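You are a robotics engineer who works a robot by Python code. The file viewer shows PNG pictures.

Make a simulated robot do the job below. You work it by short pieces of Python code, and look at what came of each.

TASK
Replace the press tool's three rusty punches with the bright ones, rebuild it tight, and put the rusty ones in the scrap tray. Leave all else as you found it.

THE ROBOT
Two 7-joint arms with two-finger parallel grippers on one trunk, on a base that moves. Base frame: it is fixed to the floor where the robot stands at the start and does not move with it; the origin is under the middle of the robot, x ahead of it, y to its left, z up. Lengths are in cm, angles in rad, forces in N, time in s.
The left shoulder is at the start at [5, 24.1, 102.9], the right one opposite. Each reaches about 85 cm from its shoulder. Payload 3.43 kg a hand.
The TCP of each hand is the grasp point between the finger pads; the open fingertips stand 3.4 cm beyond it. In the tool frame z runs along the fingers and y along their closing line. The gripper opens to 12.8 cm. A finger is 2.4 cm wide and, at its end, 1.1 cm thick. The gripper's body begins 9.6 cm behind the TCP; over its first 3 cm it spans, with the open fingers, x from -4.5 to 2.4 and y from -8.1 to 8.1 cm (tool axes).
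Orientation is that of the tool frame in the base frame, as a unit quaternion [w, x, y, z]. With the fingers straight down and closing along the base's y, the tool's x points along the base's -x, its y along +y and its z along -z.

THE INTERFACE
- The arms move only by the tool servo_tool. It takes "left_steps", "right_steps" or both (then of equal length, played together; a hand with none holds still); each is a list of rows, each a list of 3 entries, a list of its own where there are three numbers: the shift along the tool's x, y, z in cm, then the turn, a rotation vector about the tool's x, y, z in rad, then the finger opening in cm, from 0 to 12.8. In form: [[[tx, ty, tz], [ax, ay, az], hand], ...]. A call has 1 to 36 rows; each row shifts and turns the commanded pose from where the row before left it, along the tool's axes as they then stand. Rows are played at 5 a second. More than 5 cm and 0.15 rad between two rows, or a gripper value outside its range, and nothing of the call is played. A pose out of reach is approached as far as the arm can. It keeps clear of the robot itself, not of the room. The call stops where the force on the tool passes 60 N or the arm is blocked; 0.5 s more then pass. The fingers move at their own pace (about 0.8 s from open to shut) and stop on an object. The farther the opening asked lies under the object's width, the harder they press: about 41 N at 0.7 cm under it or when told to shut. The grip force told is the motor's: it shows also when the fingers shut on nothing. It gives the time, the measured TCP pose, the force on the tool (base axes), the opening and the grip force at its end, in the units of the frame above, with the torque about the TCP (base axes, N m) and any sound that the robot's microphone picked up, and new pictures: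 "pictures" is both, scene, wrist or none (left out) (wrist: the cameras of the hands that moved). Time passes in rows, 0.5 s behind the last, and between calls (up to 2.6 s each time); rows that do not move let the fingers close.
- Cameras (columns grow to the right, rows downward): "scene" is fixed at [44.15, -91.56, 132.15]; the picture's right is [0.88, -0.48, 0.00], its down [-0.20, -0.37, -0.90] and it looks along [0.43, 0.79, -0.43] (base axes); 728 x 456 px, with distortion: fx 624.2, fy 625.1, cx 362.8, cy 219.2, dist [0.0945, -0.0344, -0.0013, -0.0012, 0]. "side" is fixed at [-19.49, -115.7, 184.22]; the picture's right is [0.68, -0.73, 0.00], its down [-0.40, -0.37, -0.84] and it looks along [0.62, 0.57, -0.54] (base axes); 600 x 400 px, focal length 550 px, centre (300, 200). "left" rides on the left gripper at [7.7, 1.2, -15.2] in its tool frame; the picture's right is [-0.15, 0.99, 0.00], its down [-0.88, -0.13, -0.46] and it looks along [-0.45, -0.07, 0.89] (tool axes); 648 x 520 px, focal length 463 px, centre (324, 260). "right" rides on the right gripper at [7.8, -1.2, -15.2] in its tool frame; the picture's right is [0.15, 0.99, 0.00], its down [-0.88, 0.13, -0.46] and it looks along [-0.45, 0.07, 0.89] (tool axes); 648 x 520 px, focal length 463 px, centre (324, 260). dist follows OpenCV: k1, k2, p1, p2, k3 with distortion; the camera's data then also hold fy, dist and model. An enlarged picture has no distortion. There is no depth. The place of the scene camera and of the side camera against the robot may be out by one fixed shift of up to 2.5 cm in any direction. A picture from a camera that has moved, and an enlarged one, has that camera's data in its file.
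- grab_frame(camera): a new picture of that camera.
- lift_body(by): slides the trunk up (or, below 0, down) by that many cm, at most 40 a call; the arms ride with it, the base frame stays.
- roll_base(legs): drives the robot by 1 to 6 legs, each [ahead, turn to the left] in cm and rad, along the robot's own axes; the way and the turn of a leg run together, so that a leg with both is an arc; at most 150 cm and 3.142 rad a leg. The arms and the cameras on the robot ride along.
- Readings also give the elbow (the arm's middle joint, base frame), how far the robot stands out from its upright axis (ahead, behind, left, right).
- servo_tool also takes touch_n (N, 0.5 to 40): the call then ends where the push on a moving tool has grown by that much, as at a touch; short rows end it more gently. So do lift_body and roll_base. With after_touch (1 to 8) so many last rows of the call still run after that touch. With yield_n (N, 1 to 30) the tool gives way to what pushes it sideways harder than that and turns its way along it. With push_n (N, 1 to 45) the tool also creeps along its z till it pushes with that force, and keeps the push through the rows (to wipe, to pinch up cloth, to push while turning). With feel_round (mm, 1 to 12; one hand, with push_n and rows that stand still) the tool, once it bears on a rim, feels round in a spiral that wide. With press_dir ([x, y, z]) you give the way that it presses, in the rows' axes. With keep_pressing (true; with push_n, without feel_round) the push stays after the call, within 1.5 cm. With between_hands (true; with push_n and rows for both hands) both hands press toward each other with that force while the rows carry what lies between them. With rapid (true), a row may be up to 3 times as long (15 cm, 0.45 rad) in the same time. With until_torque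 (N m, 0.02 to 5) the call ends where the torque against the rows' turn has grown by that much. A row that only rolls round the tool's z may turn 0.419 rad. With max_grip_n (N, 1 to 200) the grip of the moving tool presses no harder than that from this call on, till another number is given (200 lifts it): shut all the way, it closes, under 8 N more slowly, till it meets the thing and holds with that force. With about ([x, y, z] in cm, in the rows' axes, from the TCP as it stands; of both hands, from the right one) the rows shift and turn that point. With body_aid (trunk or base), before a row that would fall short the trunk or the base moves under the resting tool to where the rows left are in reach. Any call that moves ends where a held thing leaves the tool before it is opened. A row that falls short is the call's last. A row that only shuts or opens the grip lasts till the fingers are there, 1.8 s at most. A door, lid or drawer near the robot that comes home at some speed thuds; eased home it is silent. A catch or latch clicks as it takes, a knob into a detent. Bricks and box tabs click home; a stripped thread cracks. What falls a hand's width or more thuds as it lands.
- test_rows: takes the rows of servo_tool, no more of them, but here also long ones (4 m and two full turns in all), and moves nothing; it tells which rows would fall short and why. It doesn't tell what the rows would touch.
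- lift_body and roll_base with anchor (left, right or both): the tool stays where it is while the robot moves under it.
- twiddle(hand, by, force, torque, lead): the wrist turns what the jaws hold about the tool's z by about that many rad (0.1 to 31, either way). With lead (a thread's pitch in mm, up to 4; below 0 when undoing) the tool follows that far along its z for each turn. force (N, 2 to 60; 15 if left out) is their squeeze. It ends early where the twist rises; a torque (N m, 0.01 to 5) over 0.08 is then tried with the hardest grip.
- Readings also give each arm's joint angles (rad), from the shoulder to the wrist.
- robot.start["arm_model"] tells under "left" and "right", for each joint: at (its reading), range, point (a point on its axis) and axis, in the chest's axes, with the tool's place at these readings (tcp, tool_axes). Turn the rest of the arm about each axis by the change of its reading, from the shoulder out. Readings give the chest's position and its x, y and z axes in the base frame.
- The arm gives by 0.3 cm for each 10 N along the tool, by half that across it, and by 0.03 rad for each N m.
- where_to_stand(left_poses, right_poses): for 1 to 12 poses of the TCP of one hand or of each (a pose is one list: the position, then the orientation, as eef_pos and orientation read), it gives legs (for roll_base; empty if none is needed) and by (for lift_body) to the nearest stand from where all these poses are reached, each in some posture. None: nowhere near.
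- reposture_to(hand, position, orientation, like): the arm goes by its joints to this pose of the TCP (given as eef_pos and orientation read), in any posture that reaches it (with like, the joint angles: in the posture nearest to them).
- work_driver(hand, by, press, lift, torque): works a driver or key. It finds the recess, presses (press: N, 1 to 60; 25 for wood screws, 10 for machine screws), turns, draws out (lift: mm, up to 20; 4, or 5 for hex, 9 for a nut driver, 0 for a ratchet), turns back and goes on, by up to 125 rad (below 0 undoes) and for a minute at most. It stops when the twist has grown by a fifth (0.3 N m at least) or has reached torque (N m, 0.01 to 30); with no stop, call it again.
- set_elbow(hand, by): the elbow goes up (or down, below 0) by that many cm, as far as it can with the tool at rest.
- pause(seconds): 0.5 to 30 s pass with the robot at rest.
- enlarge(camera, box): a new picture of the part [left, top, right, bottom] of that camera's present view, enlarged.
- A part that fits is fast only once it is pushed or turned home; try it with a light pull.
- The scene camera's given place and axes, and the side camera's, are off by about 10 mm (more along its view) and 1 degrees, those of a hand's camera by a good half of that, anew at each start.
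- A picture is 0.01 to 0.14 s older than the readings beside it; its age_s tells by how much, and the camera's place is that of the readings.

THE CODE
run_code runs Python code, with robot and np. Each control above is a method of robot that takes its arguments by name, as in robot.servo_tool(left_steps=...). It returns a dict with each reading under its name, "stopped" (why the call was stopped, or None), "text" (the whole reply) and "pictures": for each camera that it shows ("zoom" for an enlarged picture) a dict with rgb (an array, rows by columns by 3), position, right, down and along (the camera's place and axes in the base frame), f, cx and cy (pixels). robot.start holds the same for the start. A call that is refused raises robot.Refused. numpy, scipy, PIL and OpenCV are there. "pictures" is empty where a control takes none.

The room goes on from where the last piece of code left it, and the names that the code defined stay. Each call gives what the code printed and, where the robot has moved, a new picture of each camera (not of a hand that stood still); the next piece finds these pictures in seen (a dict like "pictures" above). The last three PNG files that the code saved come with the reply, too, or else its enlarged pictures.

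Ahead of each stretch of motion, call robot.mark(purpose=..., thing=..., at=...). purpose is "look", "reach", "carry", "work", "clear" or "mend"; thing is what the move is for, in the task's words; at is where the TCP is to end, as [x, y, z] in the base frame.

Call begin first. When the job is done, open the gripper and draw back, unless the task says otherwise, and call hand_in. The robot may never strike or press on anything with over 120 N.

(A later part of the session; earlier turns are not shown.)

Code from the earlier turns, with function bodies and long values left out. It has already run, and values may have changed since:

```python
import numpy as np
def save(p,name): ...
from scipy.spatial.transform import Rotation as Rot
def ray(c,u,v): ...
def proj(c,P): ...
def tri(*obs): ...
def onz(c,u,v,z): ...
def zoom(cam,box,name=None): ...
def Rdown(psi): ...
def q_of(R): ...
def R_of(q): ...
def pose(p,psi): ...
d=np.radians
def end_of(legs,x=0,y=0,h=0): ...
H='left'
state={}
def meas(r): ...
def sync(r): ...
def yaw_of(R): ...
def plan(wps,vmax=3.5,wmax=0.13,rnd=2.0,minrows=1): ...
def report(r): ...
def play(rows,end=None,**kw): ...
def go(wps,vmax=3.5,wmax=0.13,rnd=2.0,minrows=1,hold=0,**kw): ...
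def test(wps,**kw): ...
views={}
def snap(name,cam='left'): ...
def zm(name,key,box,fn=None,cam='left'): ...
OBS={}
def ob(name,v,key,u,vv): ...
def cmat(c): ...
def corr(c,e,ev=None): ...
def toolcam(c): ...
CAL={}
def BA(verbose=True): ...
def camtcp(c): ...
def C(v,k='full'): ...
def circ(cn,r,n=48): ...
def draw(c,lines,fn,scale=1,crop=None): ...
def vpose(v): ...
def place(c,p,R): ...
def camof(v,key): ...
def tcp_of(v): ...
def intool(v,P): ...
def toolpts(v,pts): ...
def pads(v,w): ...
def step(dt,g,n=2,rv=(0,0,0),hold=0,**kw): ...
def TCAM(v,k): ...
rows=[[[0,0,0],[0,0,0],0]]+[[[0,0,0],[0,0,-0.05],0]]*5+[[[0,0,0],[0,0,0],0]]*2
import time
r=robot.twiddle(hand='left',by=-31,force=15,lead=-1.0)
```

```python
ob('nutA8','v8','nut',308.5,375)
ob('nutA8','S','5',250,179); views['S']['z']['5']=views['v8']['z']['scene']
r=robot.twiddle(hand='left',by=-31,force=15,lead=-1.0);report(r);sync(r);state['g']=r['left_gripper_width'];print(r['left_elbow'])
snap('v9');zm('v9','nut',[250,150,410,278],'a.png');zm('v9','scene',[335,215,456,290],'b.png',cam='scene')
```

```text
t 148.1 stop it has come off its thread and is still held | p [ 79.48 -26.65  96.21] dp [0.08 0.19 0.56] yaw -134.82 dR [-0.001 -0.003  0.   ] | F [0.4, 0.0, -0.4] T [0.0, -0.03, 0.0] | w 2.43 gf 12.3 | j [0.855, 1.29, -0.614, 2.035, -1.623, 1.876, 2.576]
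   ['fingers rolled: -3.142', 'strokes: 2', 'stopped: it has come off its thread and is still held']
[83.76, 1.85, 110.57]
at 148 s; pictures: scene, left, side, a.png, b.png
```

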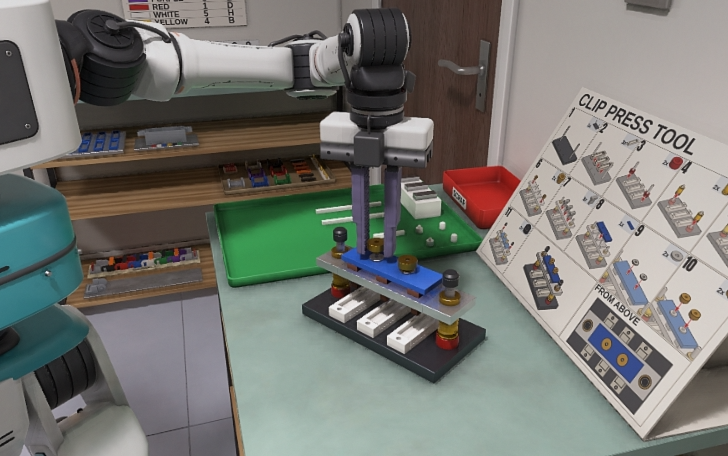

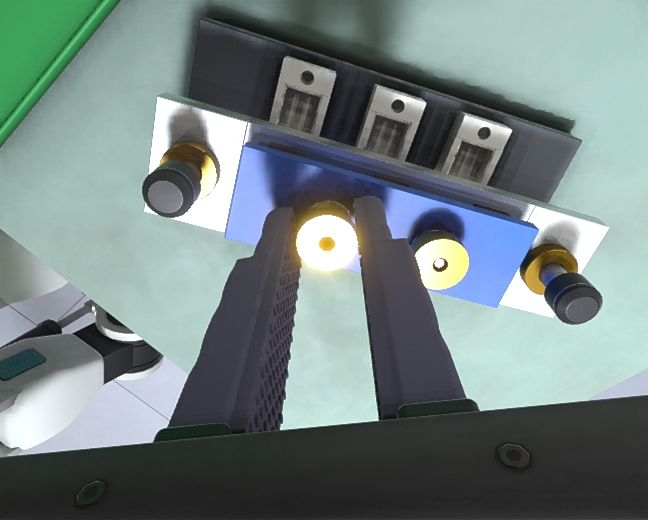

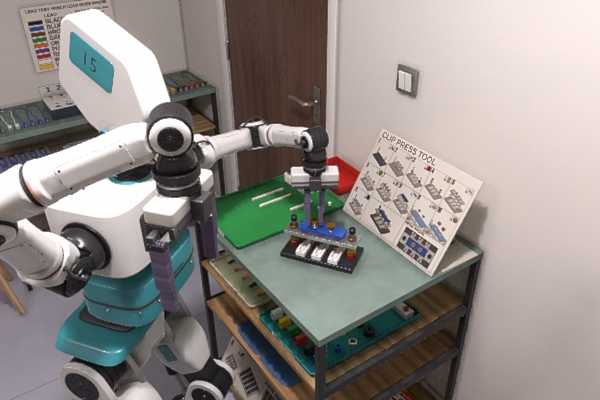

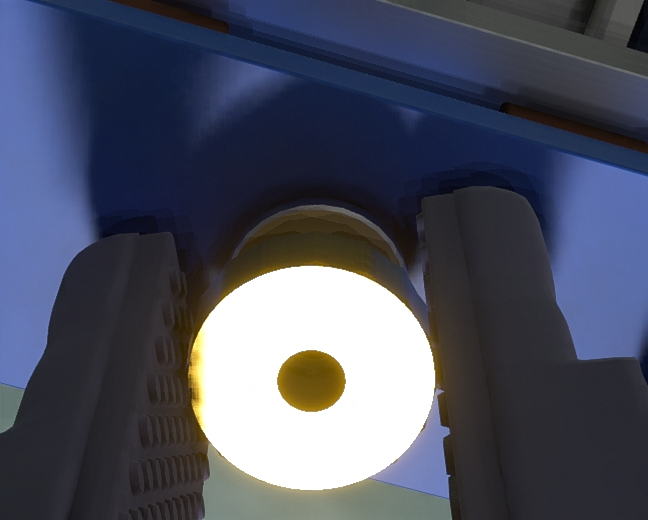

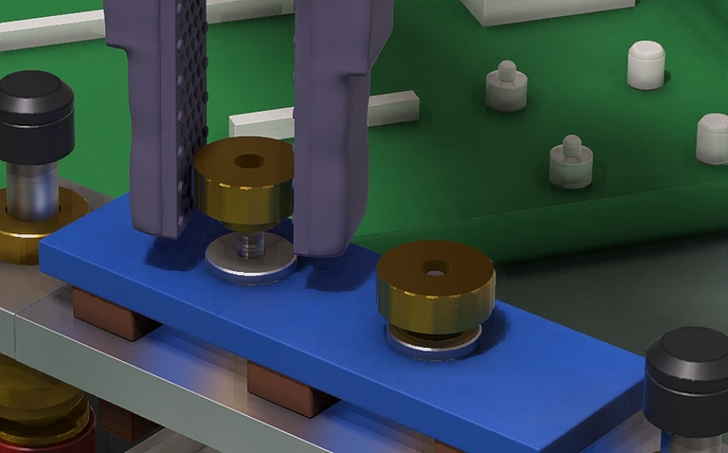

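```python
BA(False);P=CAL['P']
for n in('nutA','nutB','studA','blueNA','topNA','baseNA','pin1','pin2','rackNbot','rackNtop','shortN1','shortF1','capA','nutA8'):print(n,P[n])
print('nut8 in tool',intool('v8',P['nutA8']))
c=C('v3');print('rim',[onz(c,u,v,83.3) for u,v in((0,187),(200,260),(406,338))])
c=C('v2');print('rim',[onz(c,u,v,83.3) for u,v in((208,364),(350,298),(484,238))],'long bar end',onz(c,440,391,82.9))
state['g']=0
NA=np.array([80.5,-6.0]);NB=np.array([86.3,-7.8])
wps=[([79.48,-26.68,100.3],None,0),([NA[0],NA[1]-6,99],Rdown(d(160)),0),([NA[0],NA[1],89],Rdown(d(130)),0),([NA[0],NA[1],87],None,0)]
test(wps)
```

```text
nutA [ 79.456 -26.715  93.296]
nutB [ 81.194 -31.386  93.301]
studA [ 79.458 -26.724  93.102]
blueNA [ 75.946 -23.472  91.553]
topNA [ 73.924 -19.767  89.866]
baseNA [ 71.085 -20.615  83.595]
pin1 [99.155 -7.301 83.368]
pin2 [ 98.1   -12.199  83.371]
rackNbot [101.355  -2.675  82.176]
rackNtop [101.414  -2.667  85.251]
shortN1 [90.829 -5.66  83.185]
shortF1 [96.413 -6.493 82.852]
capA [ 77.204 -20.722  93.956]
nutA8 [ 79.416 -26.776  93.699]
nut8 in tool [ 0.062 -0.019  1.89 ]
rim [array([103.714, -17.899,  83.3  ]), array([ 87.576, -14.625,  83.3  ]), array([ 68.095, -10.384,  83.3  ])]
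rim [array([104.001, -17.885,  83.3  ]), array([ 85.333, -14.106,  83.3  ]), array([ 70.368, -10.83 ,  83.3  ])] long bar end [85.457  3.602 82.9  ]
17 every row is in reach
at 148 s; pictures: scene, side
```

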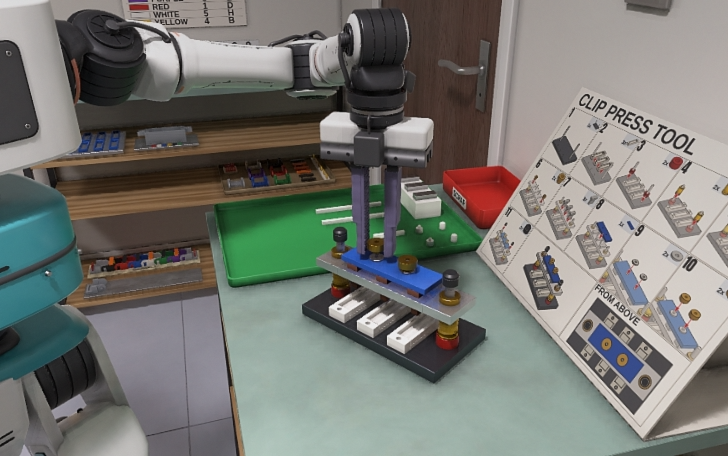

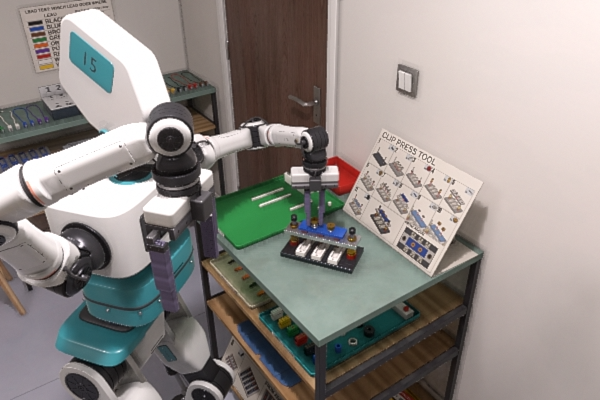

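```python
NA=np.array([80.0,-7.3]);NB=np.array([86.0,-9.0])
robot.mark(purpose='carry',thing='thumb nut',at=[NA[0],NA[1],85.6])
wps=[([79.48,-26.68,100.3],None,0),([NA[0],NA[1]-6,99.3],Rdown(d(165)),0),([NA[0],NA[1],90],Rdown(d(130)),0),([NA[0],NA[1],86.5],None,0)]
r=go(wps,max_grip_n=20);print(r['left_elbow'])
snap('v10');zm('v10','nut',[250,150,410,278],'a.png');zm('v10','scene',[260,200,400,290],'b.png',cam='scene')
```

```text
t 151.8 stop None | p [79.96 -7.26 86.27] dp [-0.04  0.04 -0.23] yaw 130.20 dR [-0.004  0.006  0.004] | F [-0.6, -0.9, -0.4] T [0.01, -0.02, 0.01] | w 2.4 gf 19.6 | j [0.925, 2.093, -1.386, 2.334, -1.606, 1.079, 0.548]
   ["left joints allow a turn about the tool's z of: [3.491, -2.443]"]
[74.2, 18.44, 124.39]
at 152 s; pictures: scene, left, side, a.png, b.png
```

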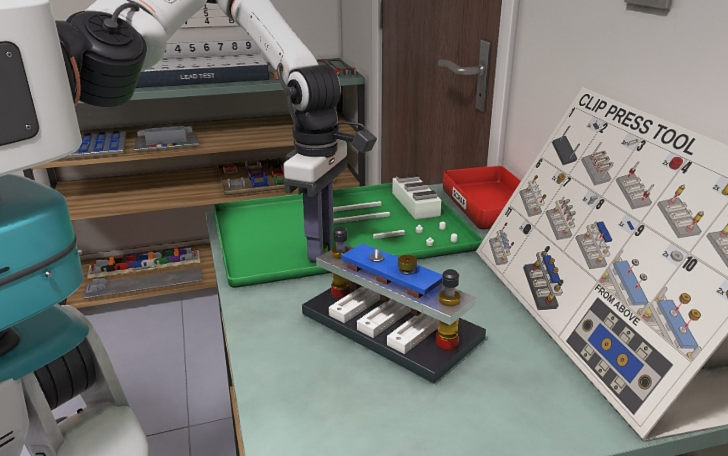

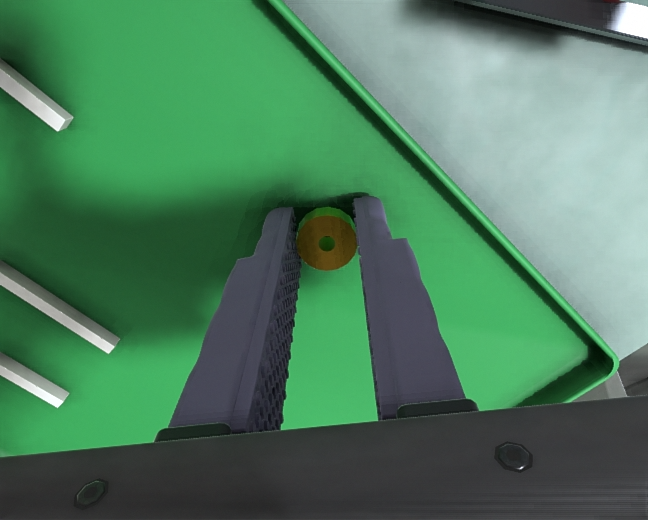

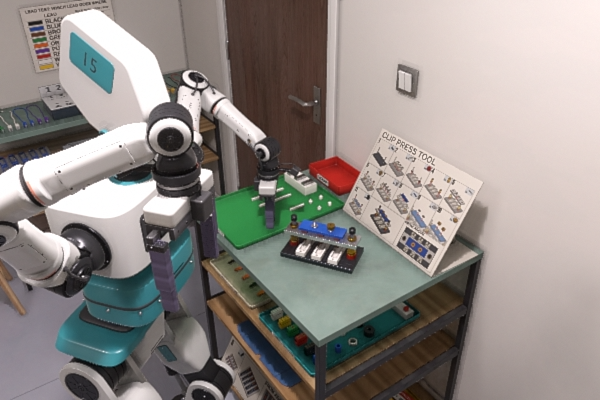

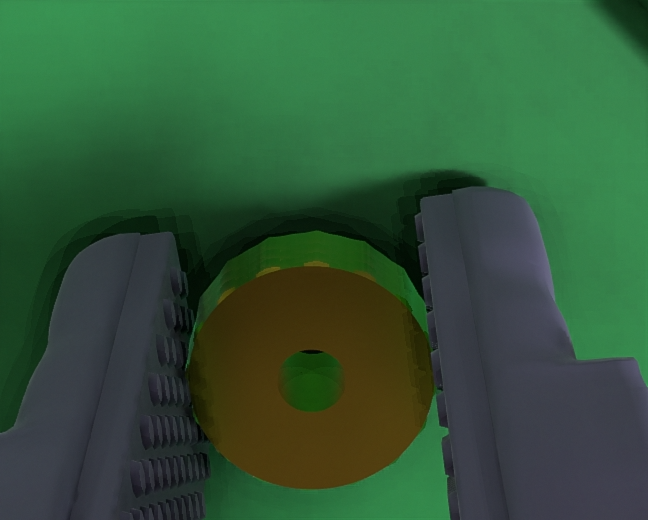

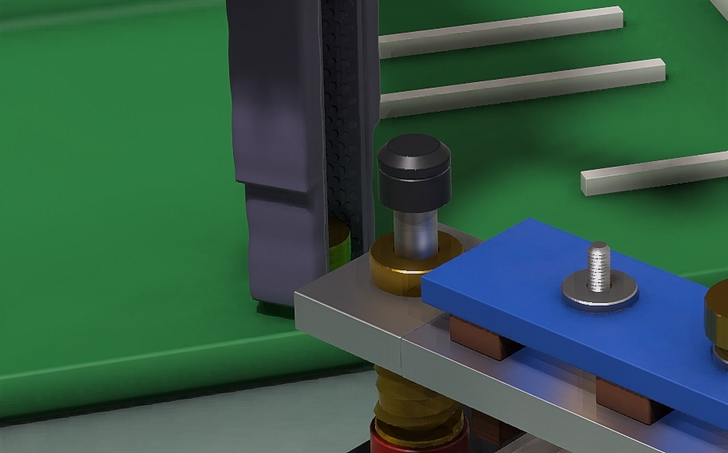

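```python
zm('v10','bars',[0,40,200,420])
def touch(dist,per=0.12,n=3,g=None,**kw):
    g=state['g'] if g is None else g
    N=int(np.ceil(dist/per));rows=[[[0,0,dist/N],[0,0,0],g]]*N
    return play(rows,(state['p']+state['R'].apply([0,0,dist]),state['R'],g),touch_n=n,**kw)
r=touch(1.2)
```

```text
t 153.9 stop stopped in row 8 (left hand): the force on the tool changed by as much as was asked; the commanded pose now lies on the row's line, as far along as the tool got | p [79.88 -7.41 85.78] dp [-0.12 -0.11  0.48] yaw 130.31 dR [-0.003  0.004  0.005] | F [-0.7, 0.1, 0.5] T [-0.01, -0.04, 0.0] | w 2.4 gf 20.0 | j [0.916, 2.082, -1.4, 2.328, -1.621, 1.063, 0.557]
   ["left joints allow a turn about the tool's z of: [3.491, -2.443]", "stopped in row 8 (left hand): the force on the tool changed by as much as was asked; the commanded pose now lies on the row's line, as far along as the tool got"]
at 154 s; pictures: scene, left, side, 140_zoom.png
```

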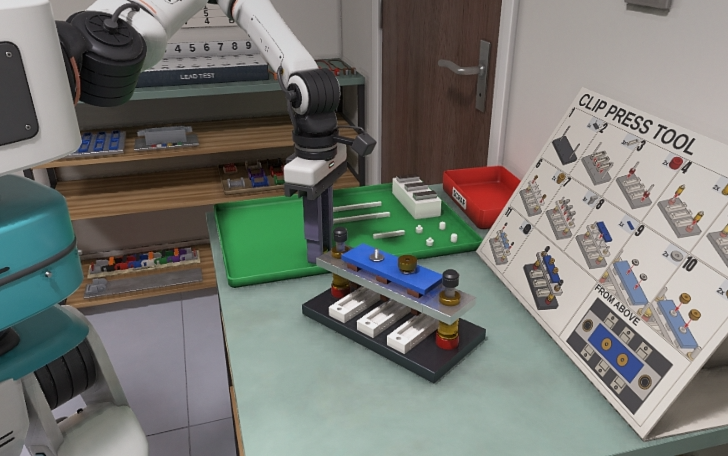

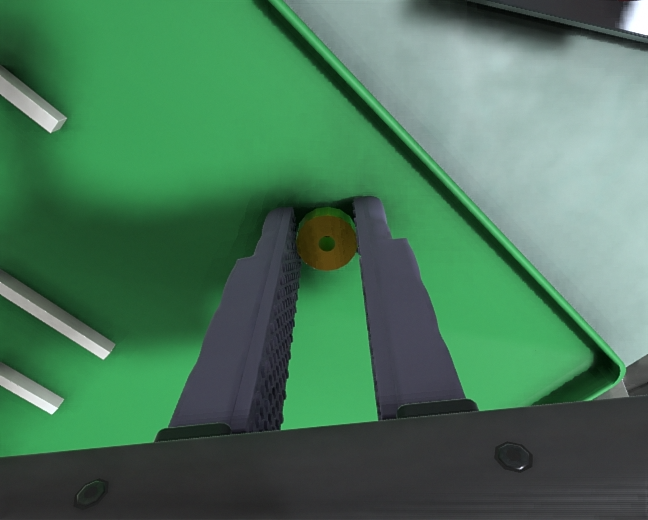

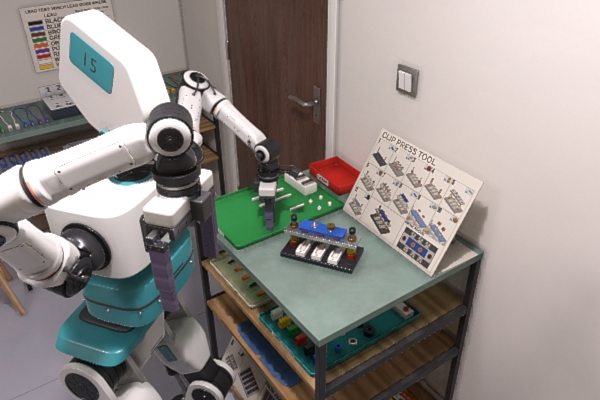

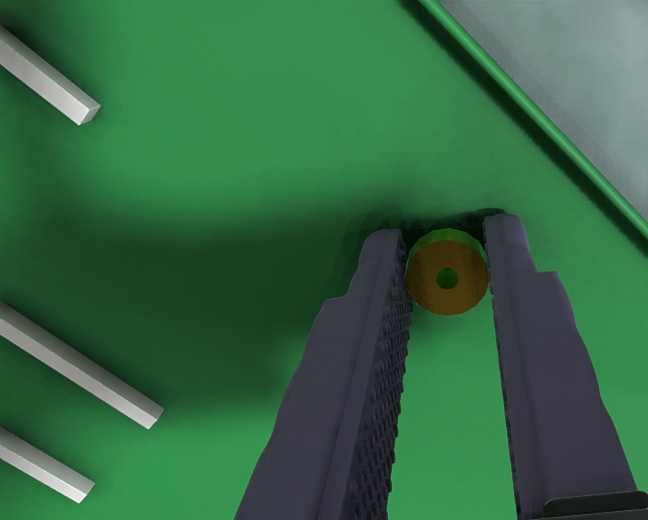

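```python
def play(rows,end=None,**kw):
    p0,R0_=state['p'].copy(),state['R']
    r=robot.servo_tool(**{H+'_steps':rows},**kw)
    if end is not None: state.update(p=end[0],R=end[1],g=end[2])
    state['last']=r
    report(r)
    if r['stopped'] and 'row\'s line' in r['stopped']:
        pm,Rm=meas(r);p,R=p0,R0_;best=None
        for a,b,g in rows:
            for t in np.linspace(0,1,21):
                q=p+R.apply(np.array(a)*t);Q=R*Rot.from_rotvec(np.array(b)*t);e=np.linalg.norm(q-pm)+5*(Q.inv()*Rm).magnitude()
                if best is None or e<best[0]: best=(e,q,Q,g)
            p=p+R.apply(a);R=R*Rot.from_rotvec(b)
        state.update(p=best[1],R=best[2],g=best[3])
    elif r['stopped'] or end is None or 'push_n' in kw or 'yield_n' in kw: sync(r); state['g']=rows[-1][2]
    return r
def go(wps,vmax=3.5,wmax=0.13,rnd=2.0,minrows=1,hold=0,pre=None,**kw):
    g0=state['g']
    if pre is not None: state['g']=pre
    rows,end=plan(wps,vmax,wmax,rnd,minrows)
    if pre is not None: rows=[[[0,0,0],[0,0,0],pre]]+rows
    rows+=[[[0,0,0],[0,0,0],end[2]]]*hold
    return play(rows,end,**kw)
snap('nutA_down');PARK={'nutA':vpose('nutA_down')}
print(PARK['nutA'][0])
state.update(p=np.array([79.94,-7.36,85.78]),R=Rot.from_rotvec([-0.003,0.004,0.003])*Rdown(d(130)))
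robot.mark(purpose='clear',thing='thumb nut',at=[79.94,-7.36,90])
r=go([([79.94,-7.36,87.5],None,3.8)],pre=3.8,vmax=1.5)
snap('nutA_rel');zm('nutA_rel','nut',[250,130,410,258],'a.png')
nB=CAL['P']['nutB']
robot.mark(purpose='reach',thing='second thumb nut',at=[nB[0],nB[1],95.3])
r=go([([79.94,-8.5,99],None,3.8),([nB[0],nB[1],100.5],Rdown(d(110)),3.8),([nB[0],nB[1],95.5],None,3.8)],rnd=3,hold=2)
snap('v11');zm('v11','nut',[250,150,410,278],'b.png');zm('v11','stud',[270,260,430,388],'c.png')
```

```text
[79.884 -7.408 85.753]
t 155.1 stop None | p [79.72 -7.35 87.48] dp [-0.22  0.01 -0.02] yaw 130.20 dR [ 0.002 -0.001  0.001] | F [-0.2, -0.2, -0.8] T [-0.02, 0.01, 0.02] | w 3.82 gf 0.1 | j [0.93, 2.114, -1.347, 2.344, -1.569, 1.108, 0.538]
   ["left joints allow a turn about the tool's z of: [3.491, -2.443]"]
t 158.2 stop None | p [ 81.09 -31.42  95.49] dp [-0.104 -0.034 -0.01 ] yaw 109.95 dR [ 0.    -0.003 -0.001] | F [-0.3, -0.7, -0.5] T [0.03, 0.0, 0.02] | w 3.82 gf 0.1 | j [1.194, 1.19, -0.997, 1.847, -1.648, 1.822, 0.522]
   ["left joints allow a turn about the tool's z of: [3.491, -2.443]"]
at 158 s; pictures: scene, left, side, a.png, b.png, c.png
```

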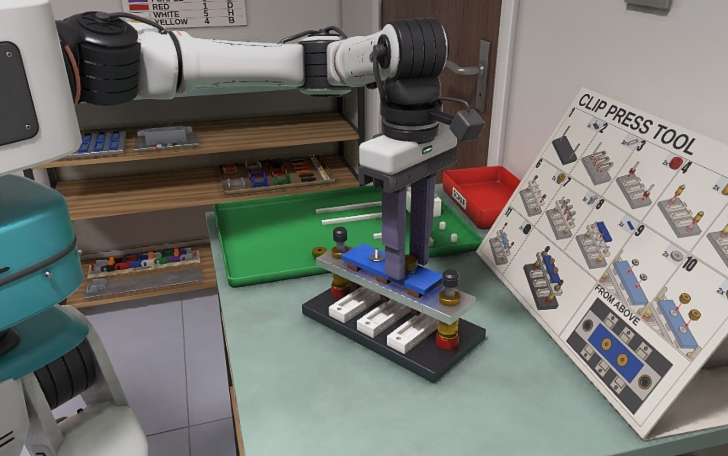

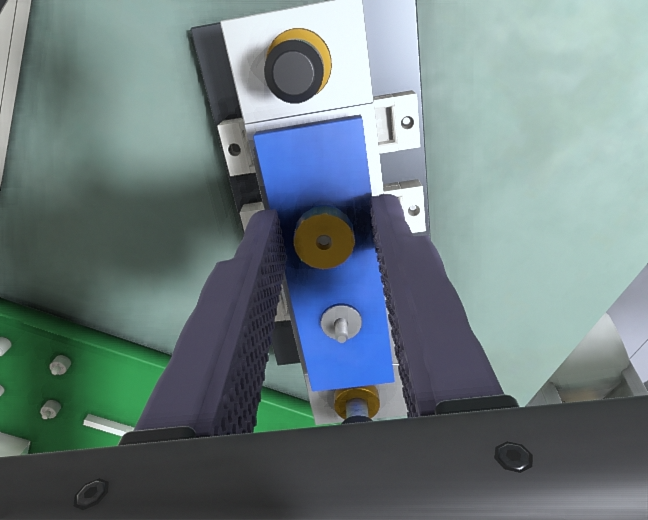

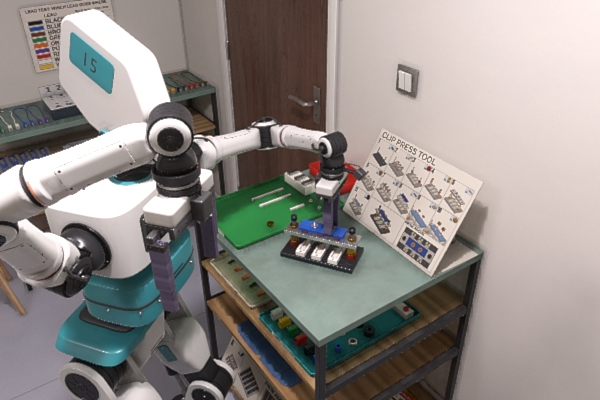

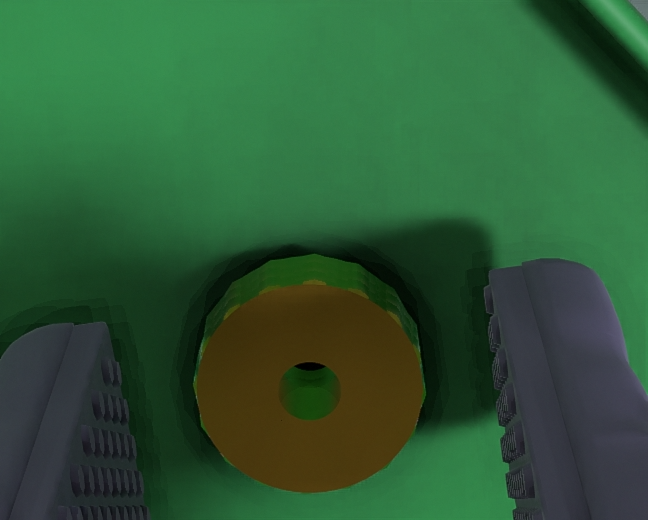

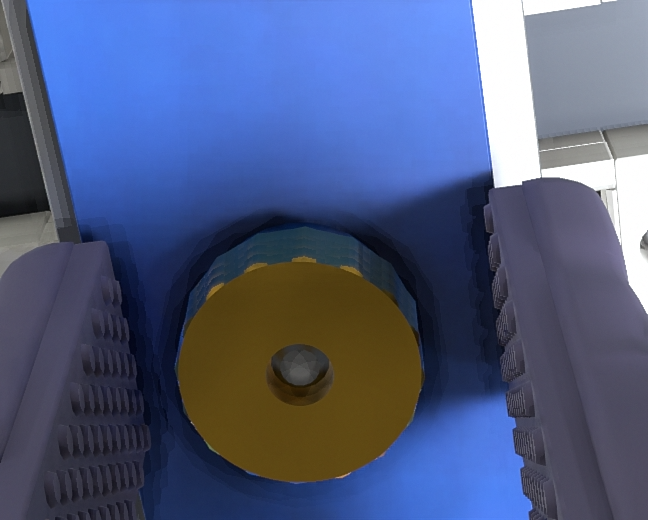

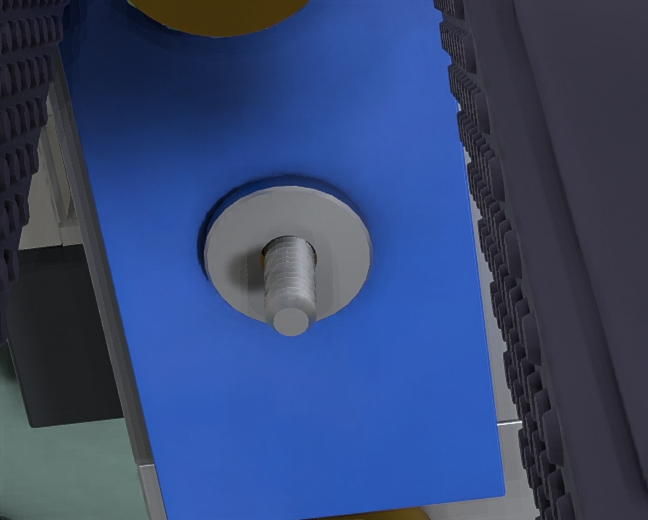

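```python
ob('nutB','v11','nut',300,374.5);ob('studB','v11','nut',300.5,364);ob('studA','v11','stud',290.5,321.5);ob('blueNA','v11','stud',505,495);ob('washA','v11','stud',288,254)
views['S']['z']['6']=views['v10']['z']['scene'];ob('washA','S','6',599,287);ob('studA','S','6',598.5,244)
zm('v11','cap',[210,10,390,154],'a.png');zm('v11','pins',[0,330,130,434],'b.png')
BA(False);e=intool('v11',CAL['P']['nutB']);print(e,CAL['P']['nutB'],CAL['P']['washA'],CAL['P']['studA'],CAL['eh'])
```

```text
[-0.035 -0.112  2.157] [ 81.194 -31.392  93.306] [ 79.46  -26.746  91.839] [ 79.454 -26.733  93.114] [ 0.153 -0.161  0.524  0.002 -0.012 -0.005]
at 158 s; pictures: a.png, b.png
```

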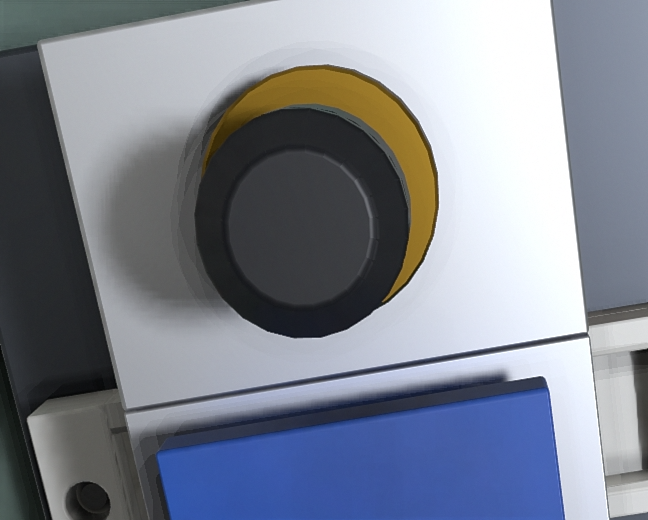

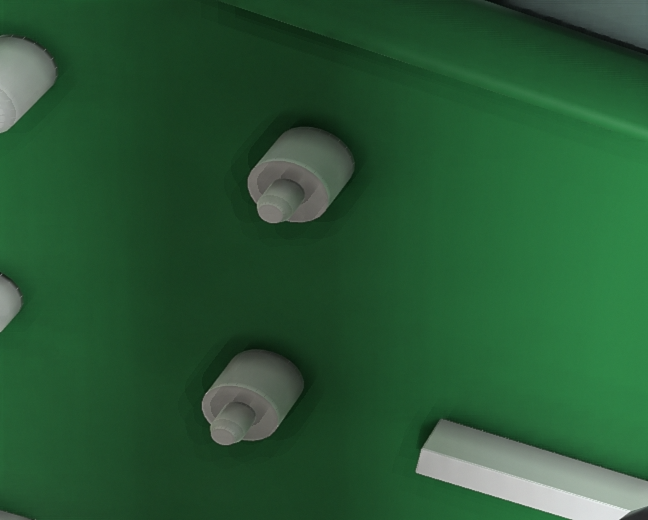

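```python
ob('capB','v11','cap',300,229);ob('topFB','v11','cap',39,43);ob('blueNB','v11','cap',549,389);ob('blueFB','v11','cap',158,454);ob('pin2','v11','pins',272,211);ob('pin1','v11','pins',225,432);ob('shortF1','v11','pins',416,472)
robot.mark(purpose='work',thing='second thumb nut',at=[81.19,-31.39,95.9])
dt=np.array([-0.03,-0.10,0.17])
rows=[[dt.tolist(),[0,0,0],3.8],[[0,0,0],[0,0,0],0]]+[[[0,0,0],[0,0,-a],0] for a in(0.03,0.03)]+[[[0,0,0],[0,0,0],0]]*2
r=play(rows,(state['p']+state['R'].apply(dt),state['R']*Rot.from_rotvec([0,0,-0.06]),0),max_grip_n=200)
r=step([0,0,0],0,n=5,rv=(0,0,-0.6))
zoom('left',[250,150,410,278],'c.png')
if abs(r['left_wrist_torque'][2])<0.12:
    r=robot.twiddle(hand='left',by=-31,force=15,lead=-1.0);report(r);sync(r);state['g']=r['left_gripper_width']
snap('v12');zm('v12','nut',[250,150,410,278],'a.png');zm('v12','scene',[335,215,456,290],'b.png',cam='scene')
```

```text
t 159.9 stop None | p [ 81.09 -31.26  95.2 ] dp [-0.188  0.064 -0.13 ] yaw 112.75 dR [ 0.004 -0.005 -0.012] | F [1.0, 0.9, 0.7] T [0.02, 0.01, -0.22] | w 2.39 gf 40.8 | j [1.187, 1.197, -0.995, 1.852, -1.649, 1.817, 0.571]
   ["left joints allow a turn about the tool's z of: [3.491, -2.443]"]
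t 161.3 stop None | p [ 81.07 -31.29  95.21] dp [-0.208  0.034 -0.12 ] yaw 147.84 dR [ 0.002 -0.001  0.   ] | F [-0.7, -0.7, 0.3] T [-0.01, 0.04, -0.01] | w 2.39 gf 40.5 | j [1.171, 1.192, -0.974, 1.848, -1.653, 1.826, 1.178]
   ["left joints allow a turn about the tool's z of: [4.189, -1.745]"]
t 231.2 stop None | p [ 81.24 -31.42  95.46] dp [-0.038 -0.096  0.13 ] yaw -131.69 dR [0.001 0.004 1.405] | F [0.4, -0.2, 0.4] T [0.01, -0.05, -0.03] | w 3.83 gf 0.1 | j [1.005, 1.138, -0.757, 1.845, -1.719, 1.906, 2.571]
   ['fingers rolled: -17.104', 'strokes: 6']
at 231 s; pictures: scene, left, side, c.png, a.png, b.png
```

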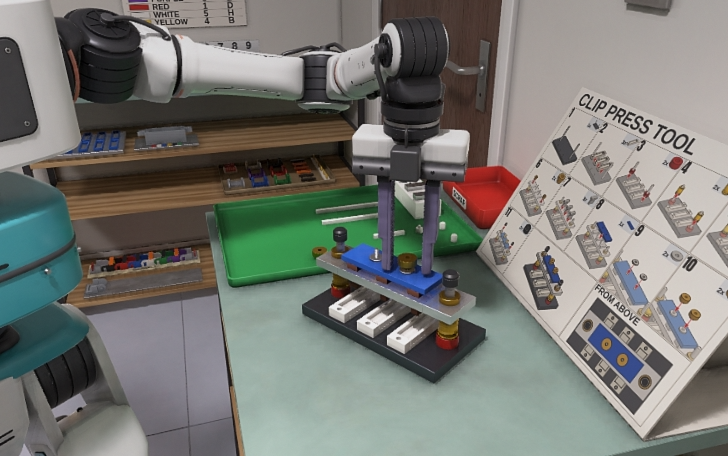

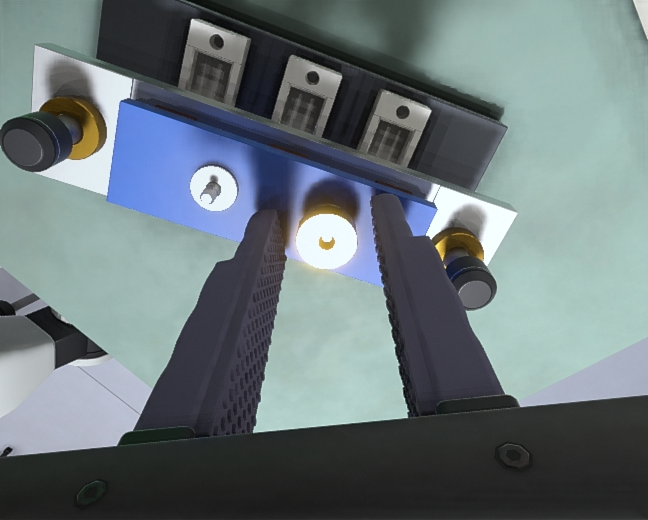

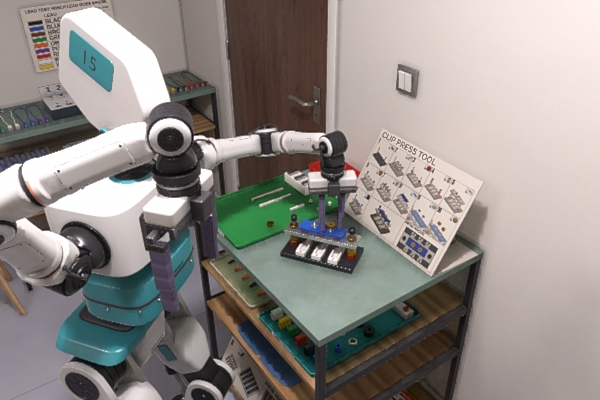

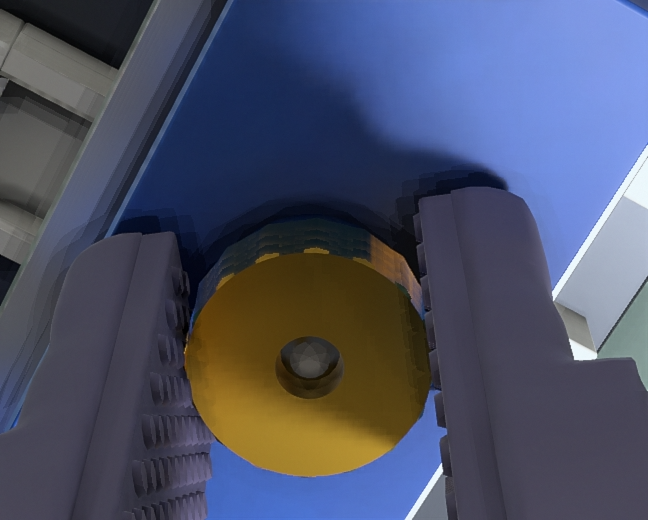

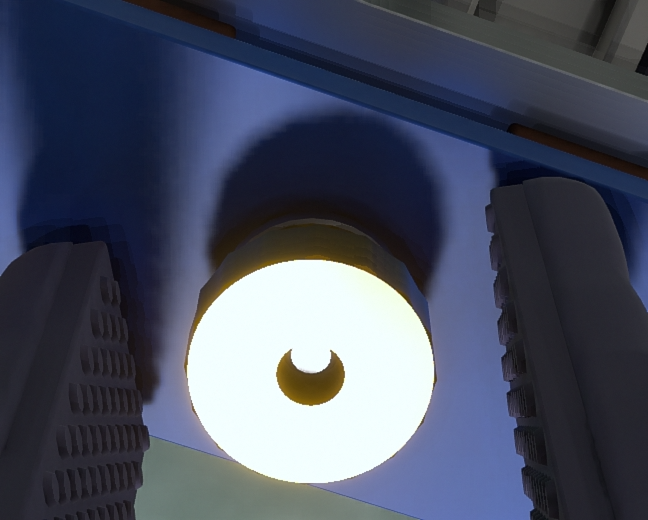

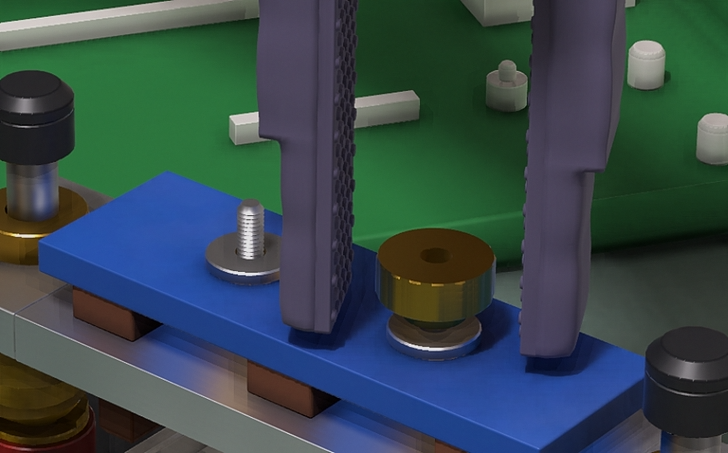

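```python
ob('nutB12','v12','nut',310.5,376.5);views['S']['z']['7']=views['v12']['z']['scene'];ob('nutB12','S','7',436,255)
r=robot.twiddle(hand='left',by=-15,force=15,lead=-1.0);report(r);sync(r);state['g']=r['left_gripper_width']
snap('v13');zm('v13','nut',[250,150,410,278],'a.png');zm('v13','scene',[335,215,456,290],'b.png',cam='scene')
```

```text
t 274.0 stop it has come off its thread and is still held | p [ 81.18 -31.33  96.22] dp [-0.06  0.09  0.76] yaw -131.74 dR [-0.01  -0.007 -0.001] | F [0.0, 0.6, -1.6] T [0.01, 0.01, 0.03] | w 2.42 gf 12.4 | j [1.037, 1.162, -0.799, 1.859, -1.7, 1.874, 2.574]
   ['fingers rolled: -9.425', 'strokes: 4', 'stopped: it has come off its thread and is still held']
at 274 s; pictures: scene, left, side, a.png, b.png
```

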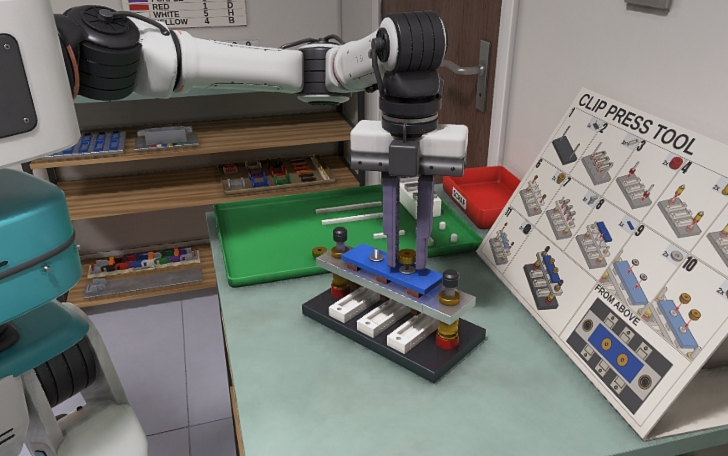

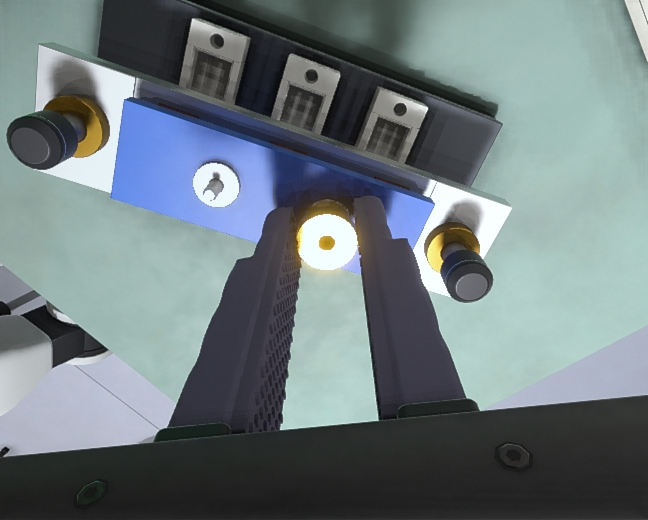

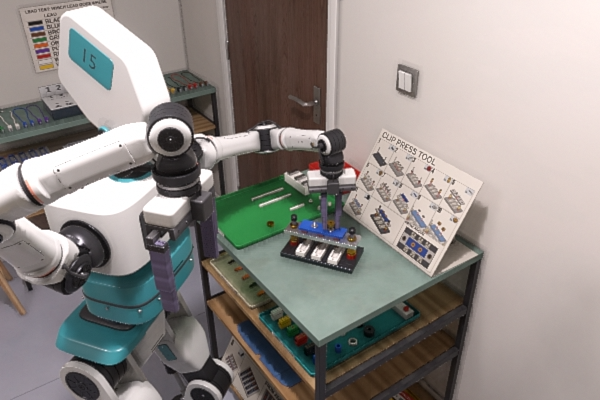

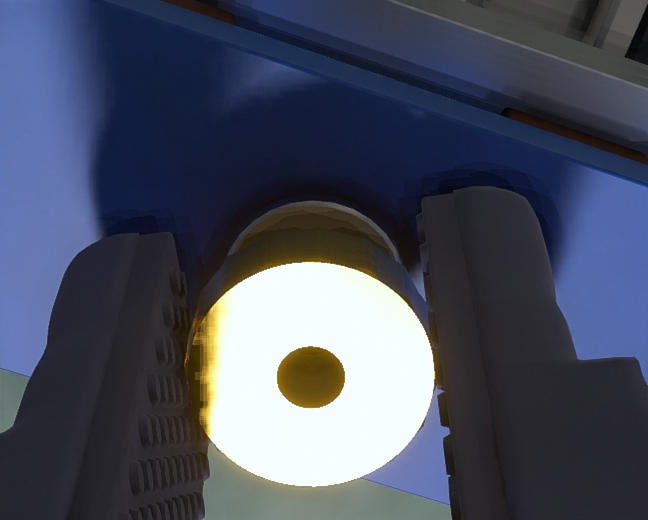

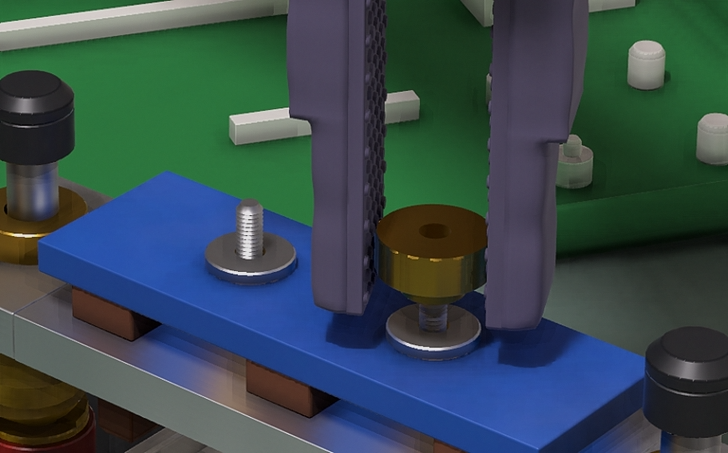

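```python
state['g']=0
robot.mark(purpose='carry',thing='second thumb nut',at=[NB[0],NB[1],85.75])
p=state['p']
wps=[([p[0],p[1],100.3],None,0),([NB[0]-1,NB[1]-6,99.0],Rdown(d(165)),0),([NB[0],NB[1],90],Rdown(d(125)),0),([NB[0],NB[1],86.5],None,0)]
r=go(wps,max_grip_n=20)
r=touch(1.2)
snap('nutB_down');PARK['nutB']=vpose('nutB_down');print(PARK['nutB'][0])
zm('nutB_down','nut',[250,150,410,278],'a.png');zm('nutB_down','left',[0,0,260,400],'b.png')
```

```text
t 277.9 stop None | p [85.9  -9.03 86.45] dp [-0.1  -0.03 -0.05] yaw 124.82 dR [-0.004  0.005 -0.003] | F [-0.3, -0.4, 0.1] T [-0.04, -0.02, 0.01] | w 2.41 gf 19.7 | j [0.974, 1.963, -1.379, 2.101, -1.557, 1.141, 0.332]
   ["left joints allow a turn about the tool's z of: [3.316, -2.618]"]
t 279.9 stop stopped in row 8 (left hand): the force on the tool changed by as much as was asked; the commanded pose now lies on the row's line, as far along as the tool got | p [86.03 -9.03 85.74] dp [ 0.03 -0.03  0.44] yaw 124.82 dR [-0.004  0.005 -0.003] | F [1.3, -1.6, -0.5] T [0.03, 0.0, -0.01] | w 2.41 gf 19.4 | j [0.965, 1.957, -1.391, 2.091, -1.566, 1.124, 0.332]
   ["left joints allow a turn about the tool's z of: [3.316, -2.618]", "stopped in row 8 (left hand): the force on the tool changed by as much as was asked; the commanded pose now lies on the row's line, as far along as the tool got"]
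[85.988 -9.111 85.758]
at 280 s; pictures: scene, left, side, a.png, b.png
```

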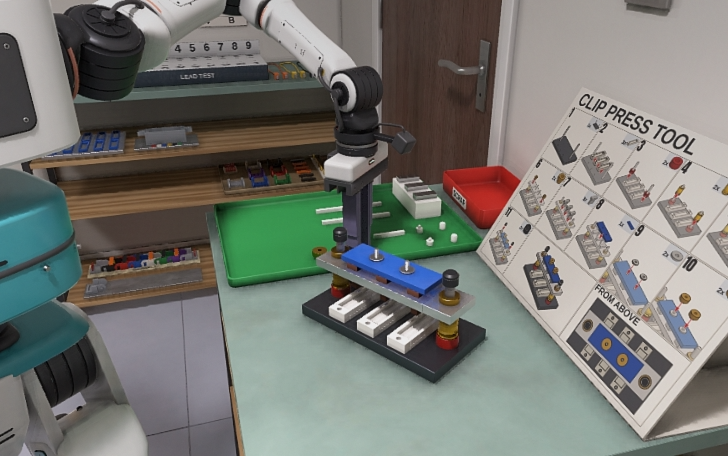

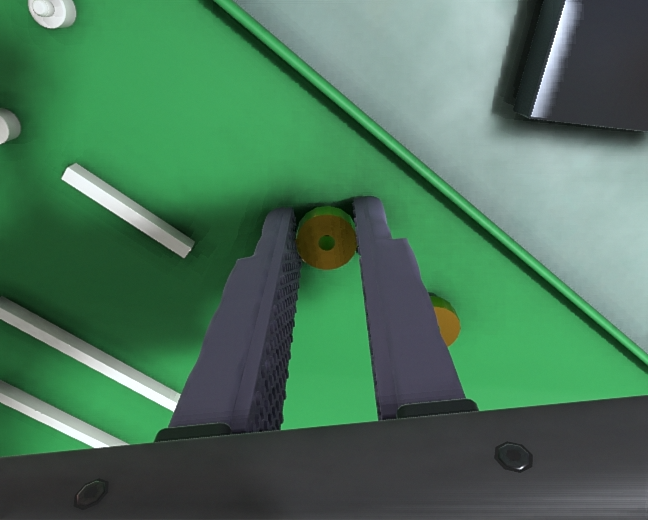

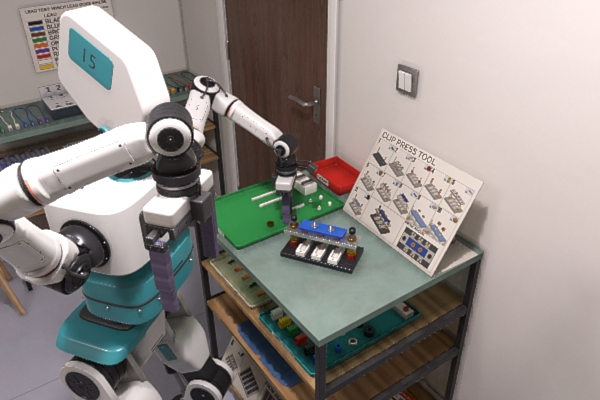

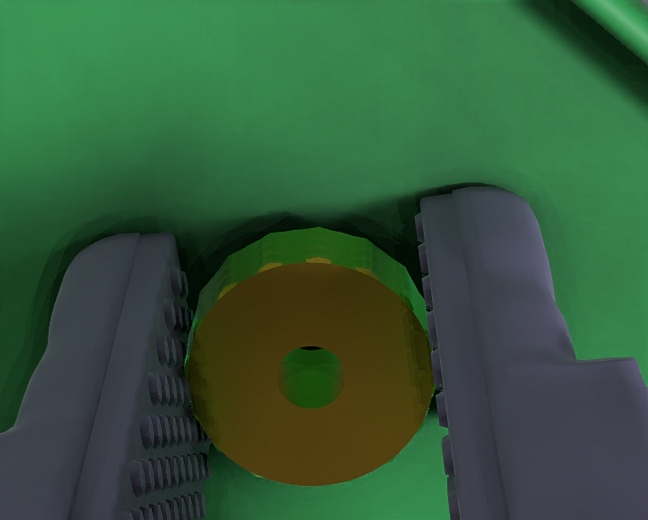

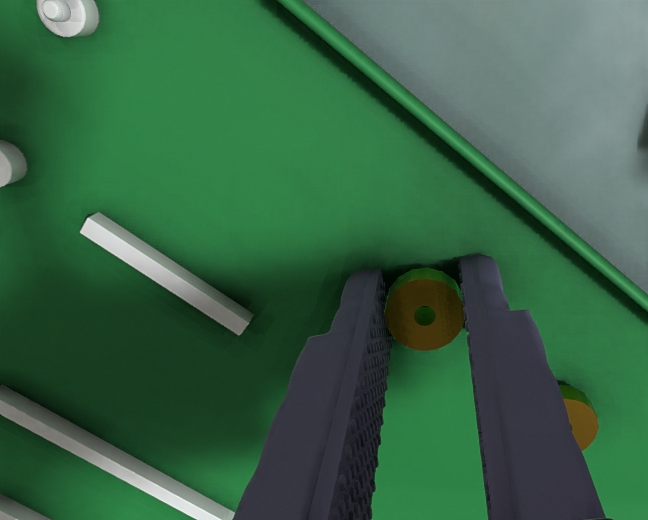

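```python
ob('pin2','nutB_down','left',56,11);ob('shortF1','nutB_down','left',80,232);ob('shortN1','nutB_down','left',240,335)
OBS['shortN1']=[o for o in OBS['shortN1'] if o[0]!='v3']
BA(False);P=CAL['P'];print(P['pin1'],P['pin2'],P['shortF1'],P['shortN1'],P['washA'])
def blend(v,k=0.5):
    p,R=vpose(v);state['p']=state['p']+k*(p-state['p']);state['R']=Rot.from_rotvec(k*(R*state['R'].inv()).as_rotvec())*state['R']
blend('nutB_down')
robot.mark(purpose='clear',thing='second thumb nut',at=[86,-9,88])
p=state['p'];r=go([([p[0],p[1],87.5],None,3.6)],pre=3.6,vmax=1.5)
snap('nutB_rel');zm('nutB_rel','nut',[250,130,410,258],'a.png')
wA=P['washA']
robot.mark(purpose='reach',thing='washer',at=[wA[0],wA[1],95.0])
r=go([([85.5,-10.5,99],None,3.6),([wA[0],wA[1],100.3],Rdown(d(110)),3.0),([wA[0],wA[1],95.6],None,3.0)],rnd=3,hold=2)
snap('v14');zm('v14','w',[250,140,410,268],'b.png');zm('v14','wB',[230,30,390,158],'c.png')
```

```text
[99.102 -7.368 83.403] [ 98.051 -12.253  83.411] [96.395 -6.515 82.854] [90.95  -5.283 82.794] [ 79.449 -26.762  91.845]
t 281.1 stop None | p [86.04 -8.94 87.49] dp [ 0.046  0.116 -0.01 ] yaw 124.82 dR [-0.002  0.002 -0.002] | F [0.2, -0.3, 0.0] T [0.0, 0.0, -0.01] | w 3.59 gf 0.0 | j [0.976, 1.984, -1.347, 2.105, -1.531, 1.169, 0.318]
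   ["left joints allow a turn about the tool's z of: [3.316, -2.618]"]
t 283.8 stop None | p [ 79.52 -26.59  95.74] dp [0.071 0.172 0.14 ] yaw 110.11 dR [0.002 0.003 0.002] | F [-0.1, 0.4, 0.7] T [-0.03, 0.06, -0.02] | w 3.04 gf 0.0 | j [0.979, 1.335, -0.806, 2.032, -1.604, 1.798, 0.564]
   ["left joints allow a turn about the tool's z of: [3.491, -2.443]"]
at 284 s; pictures: scene, left, side, a.png, b.png, c.png
```

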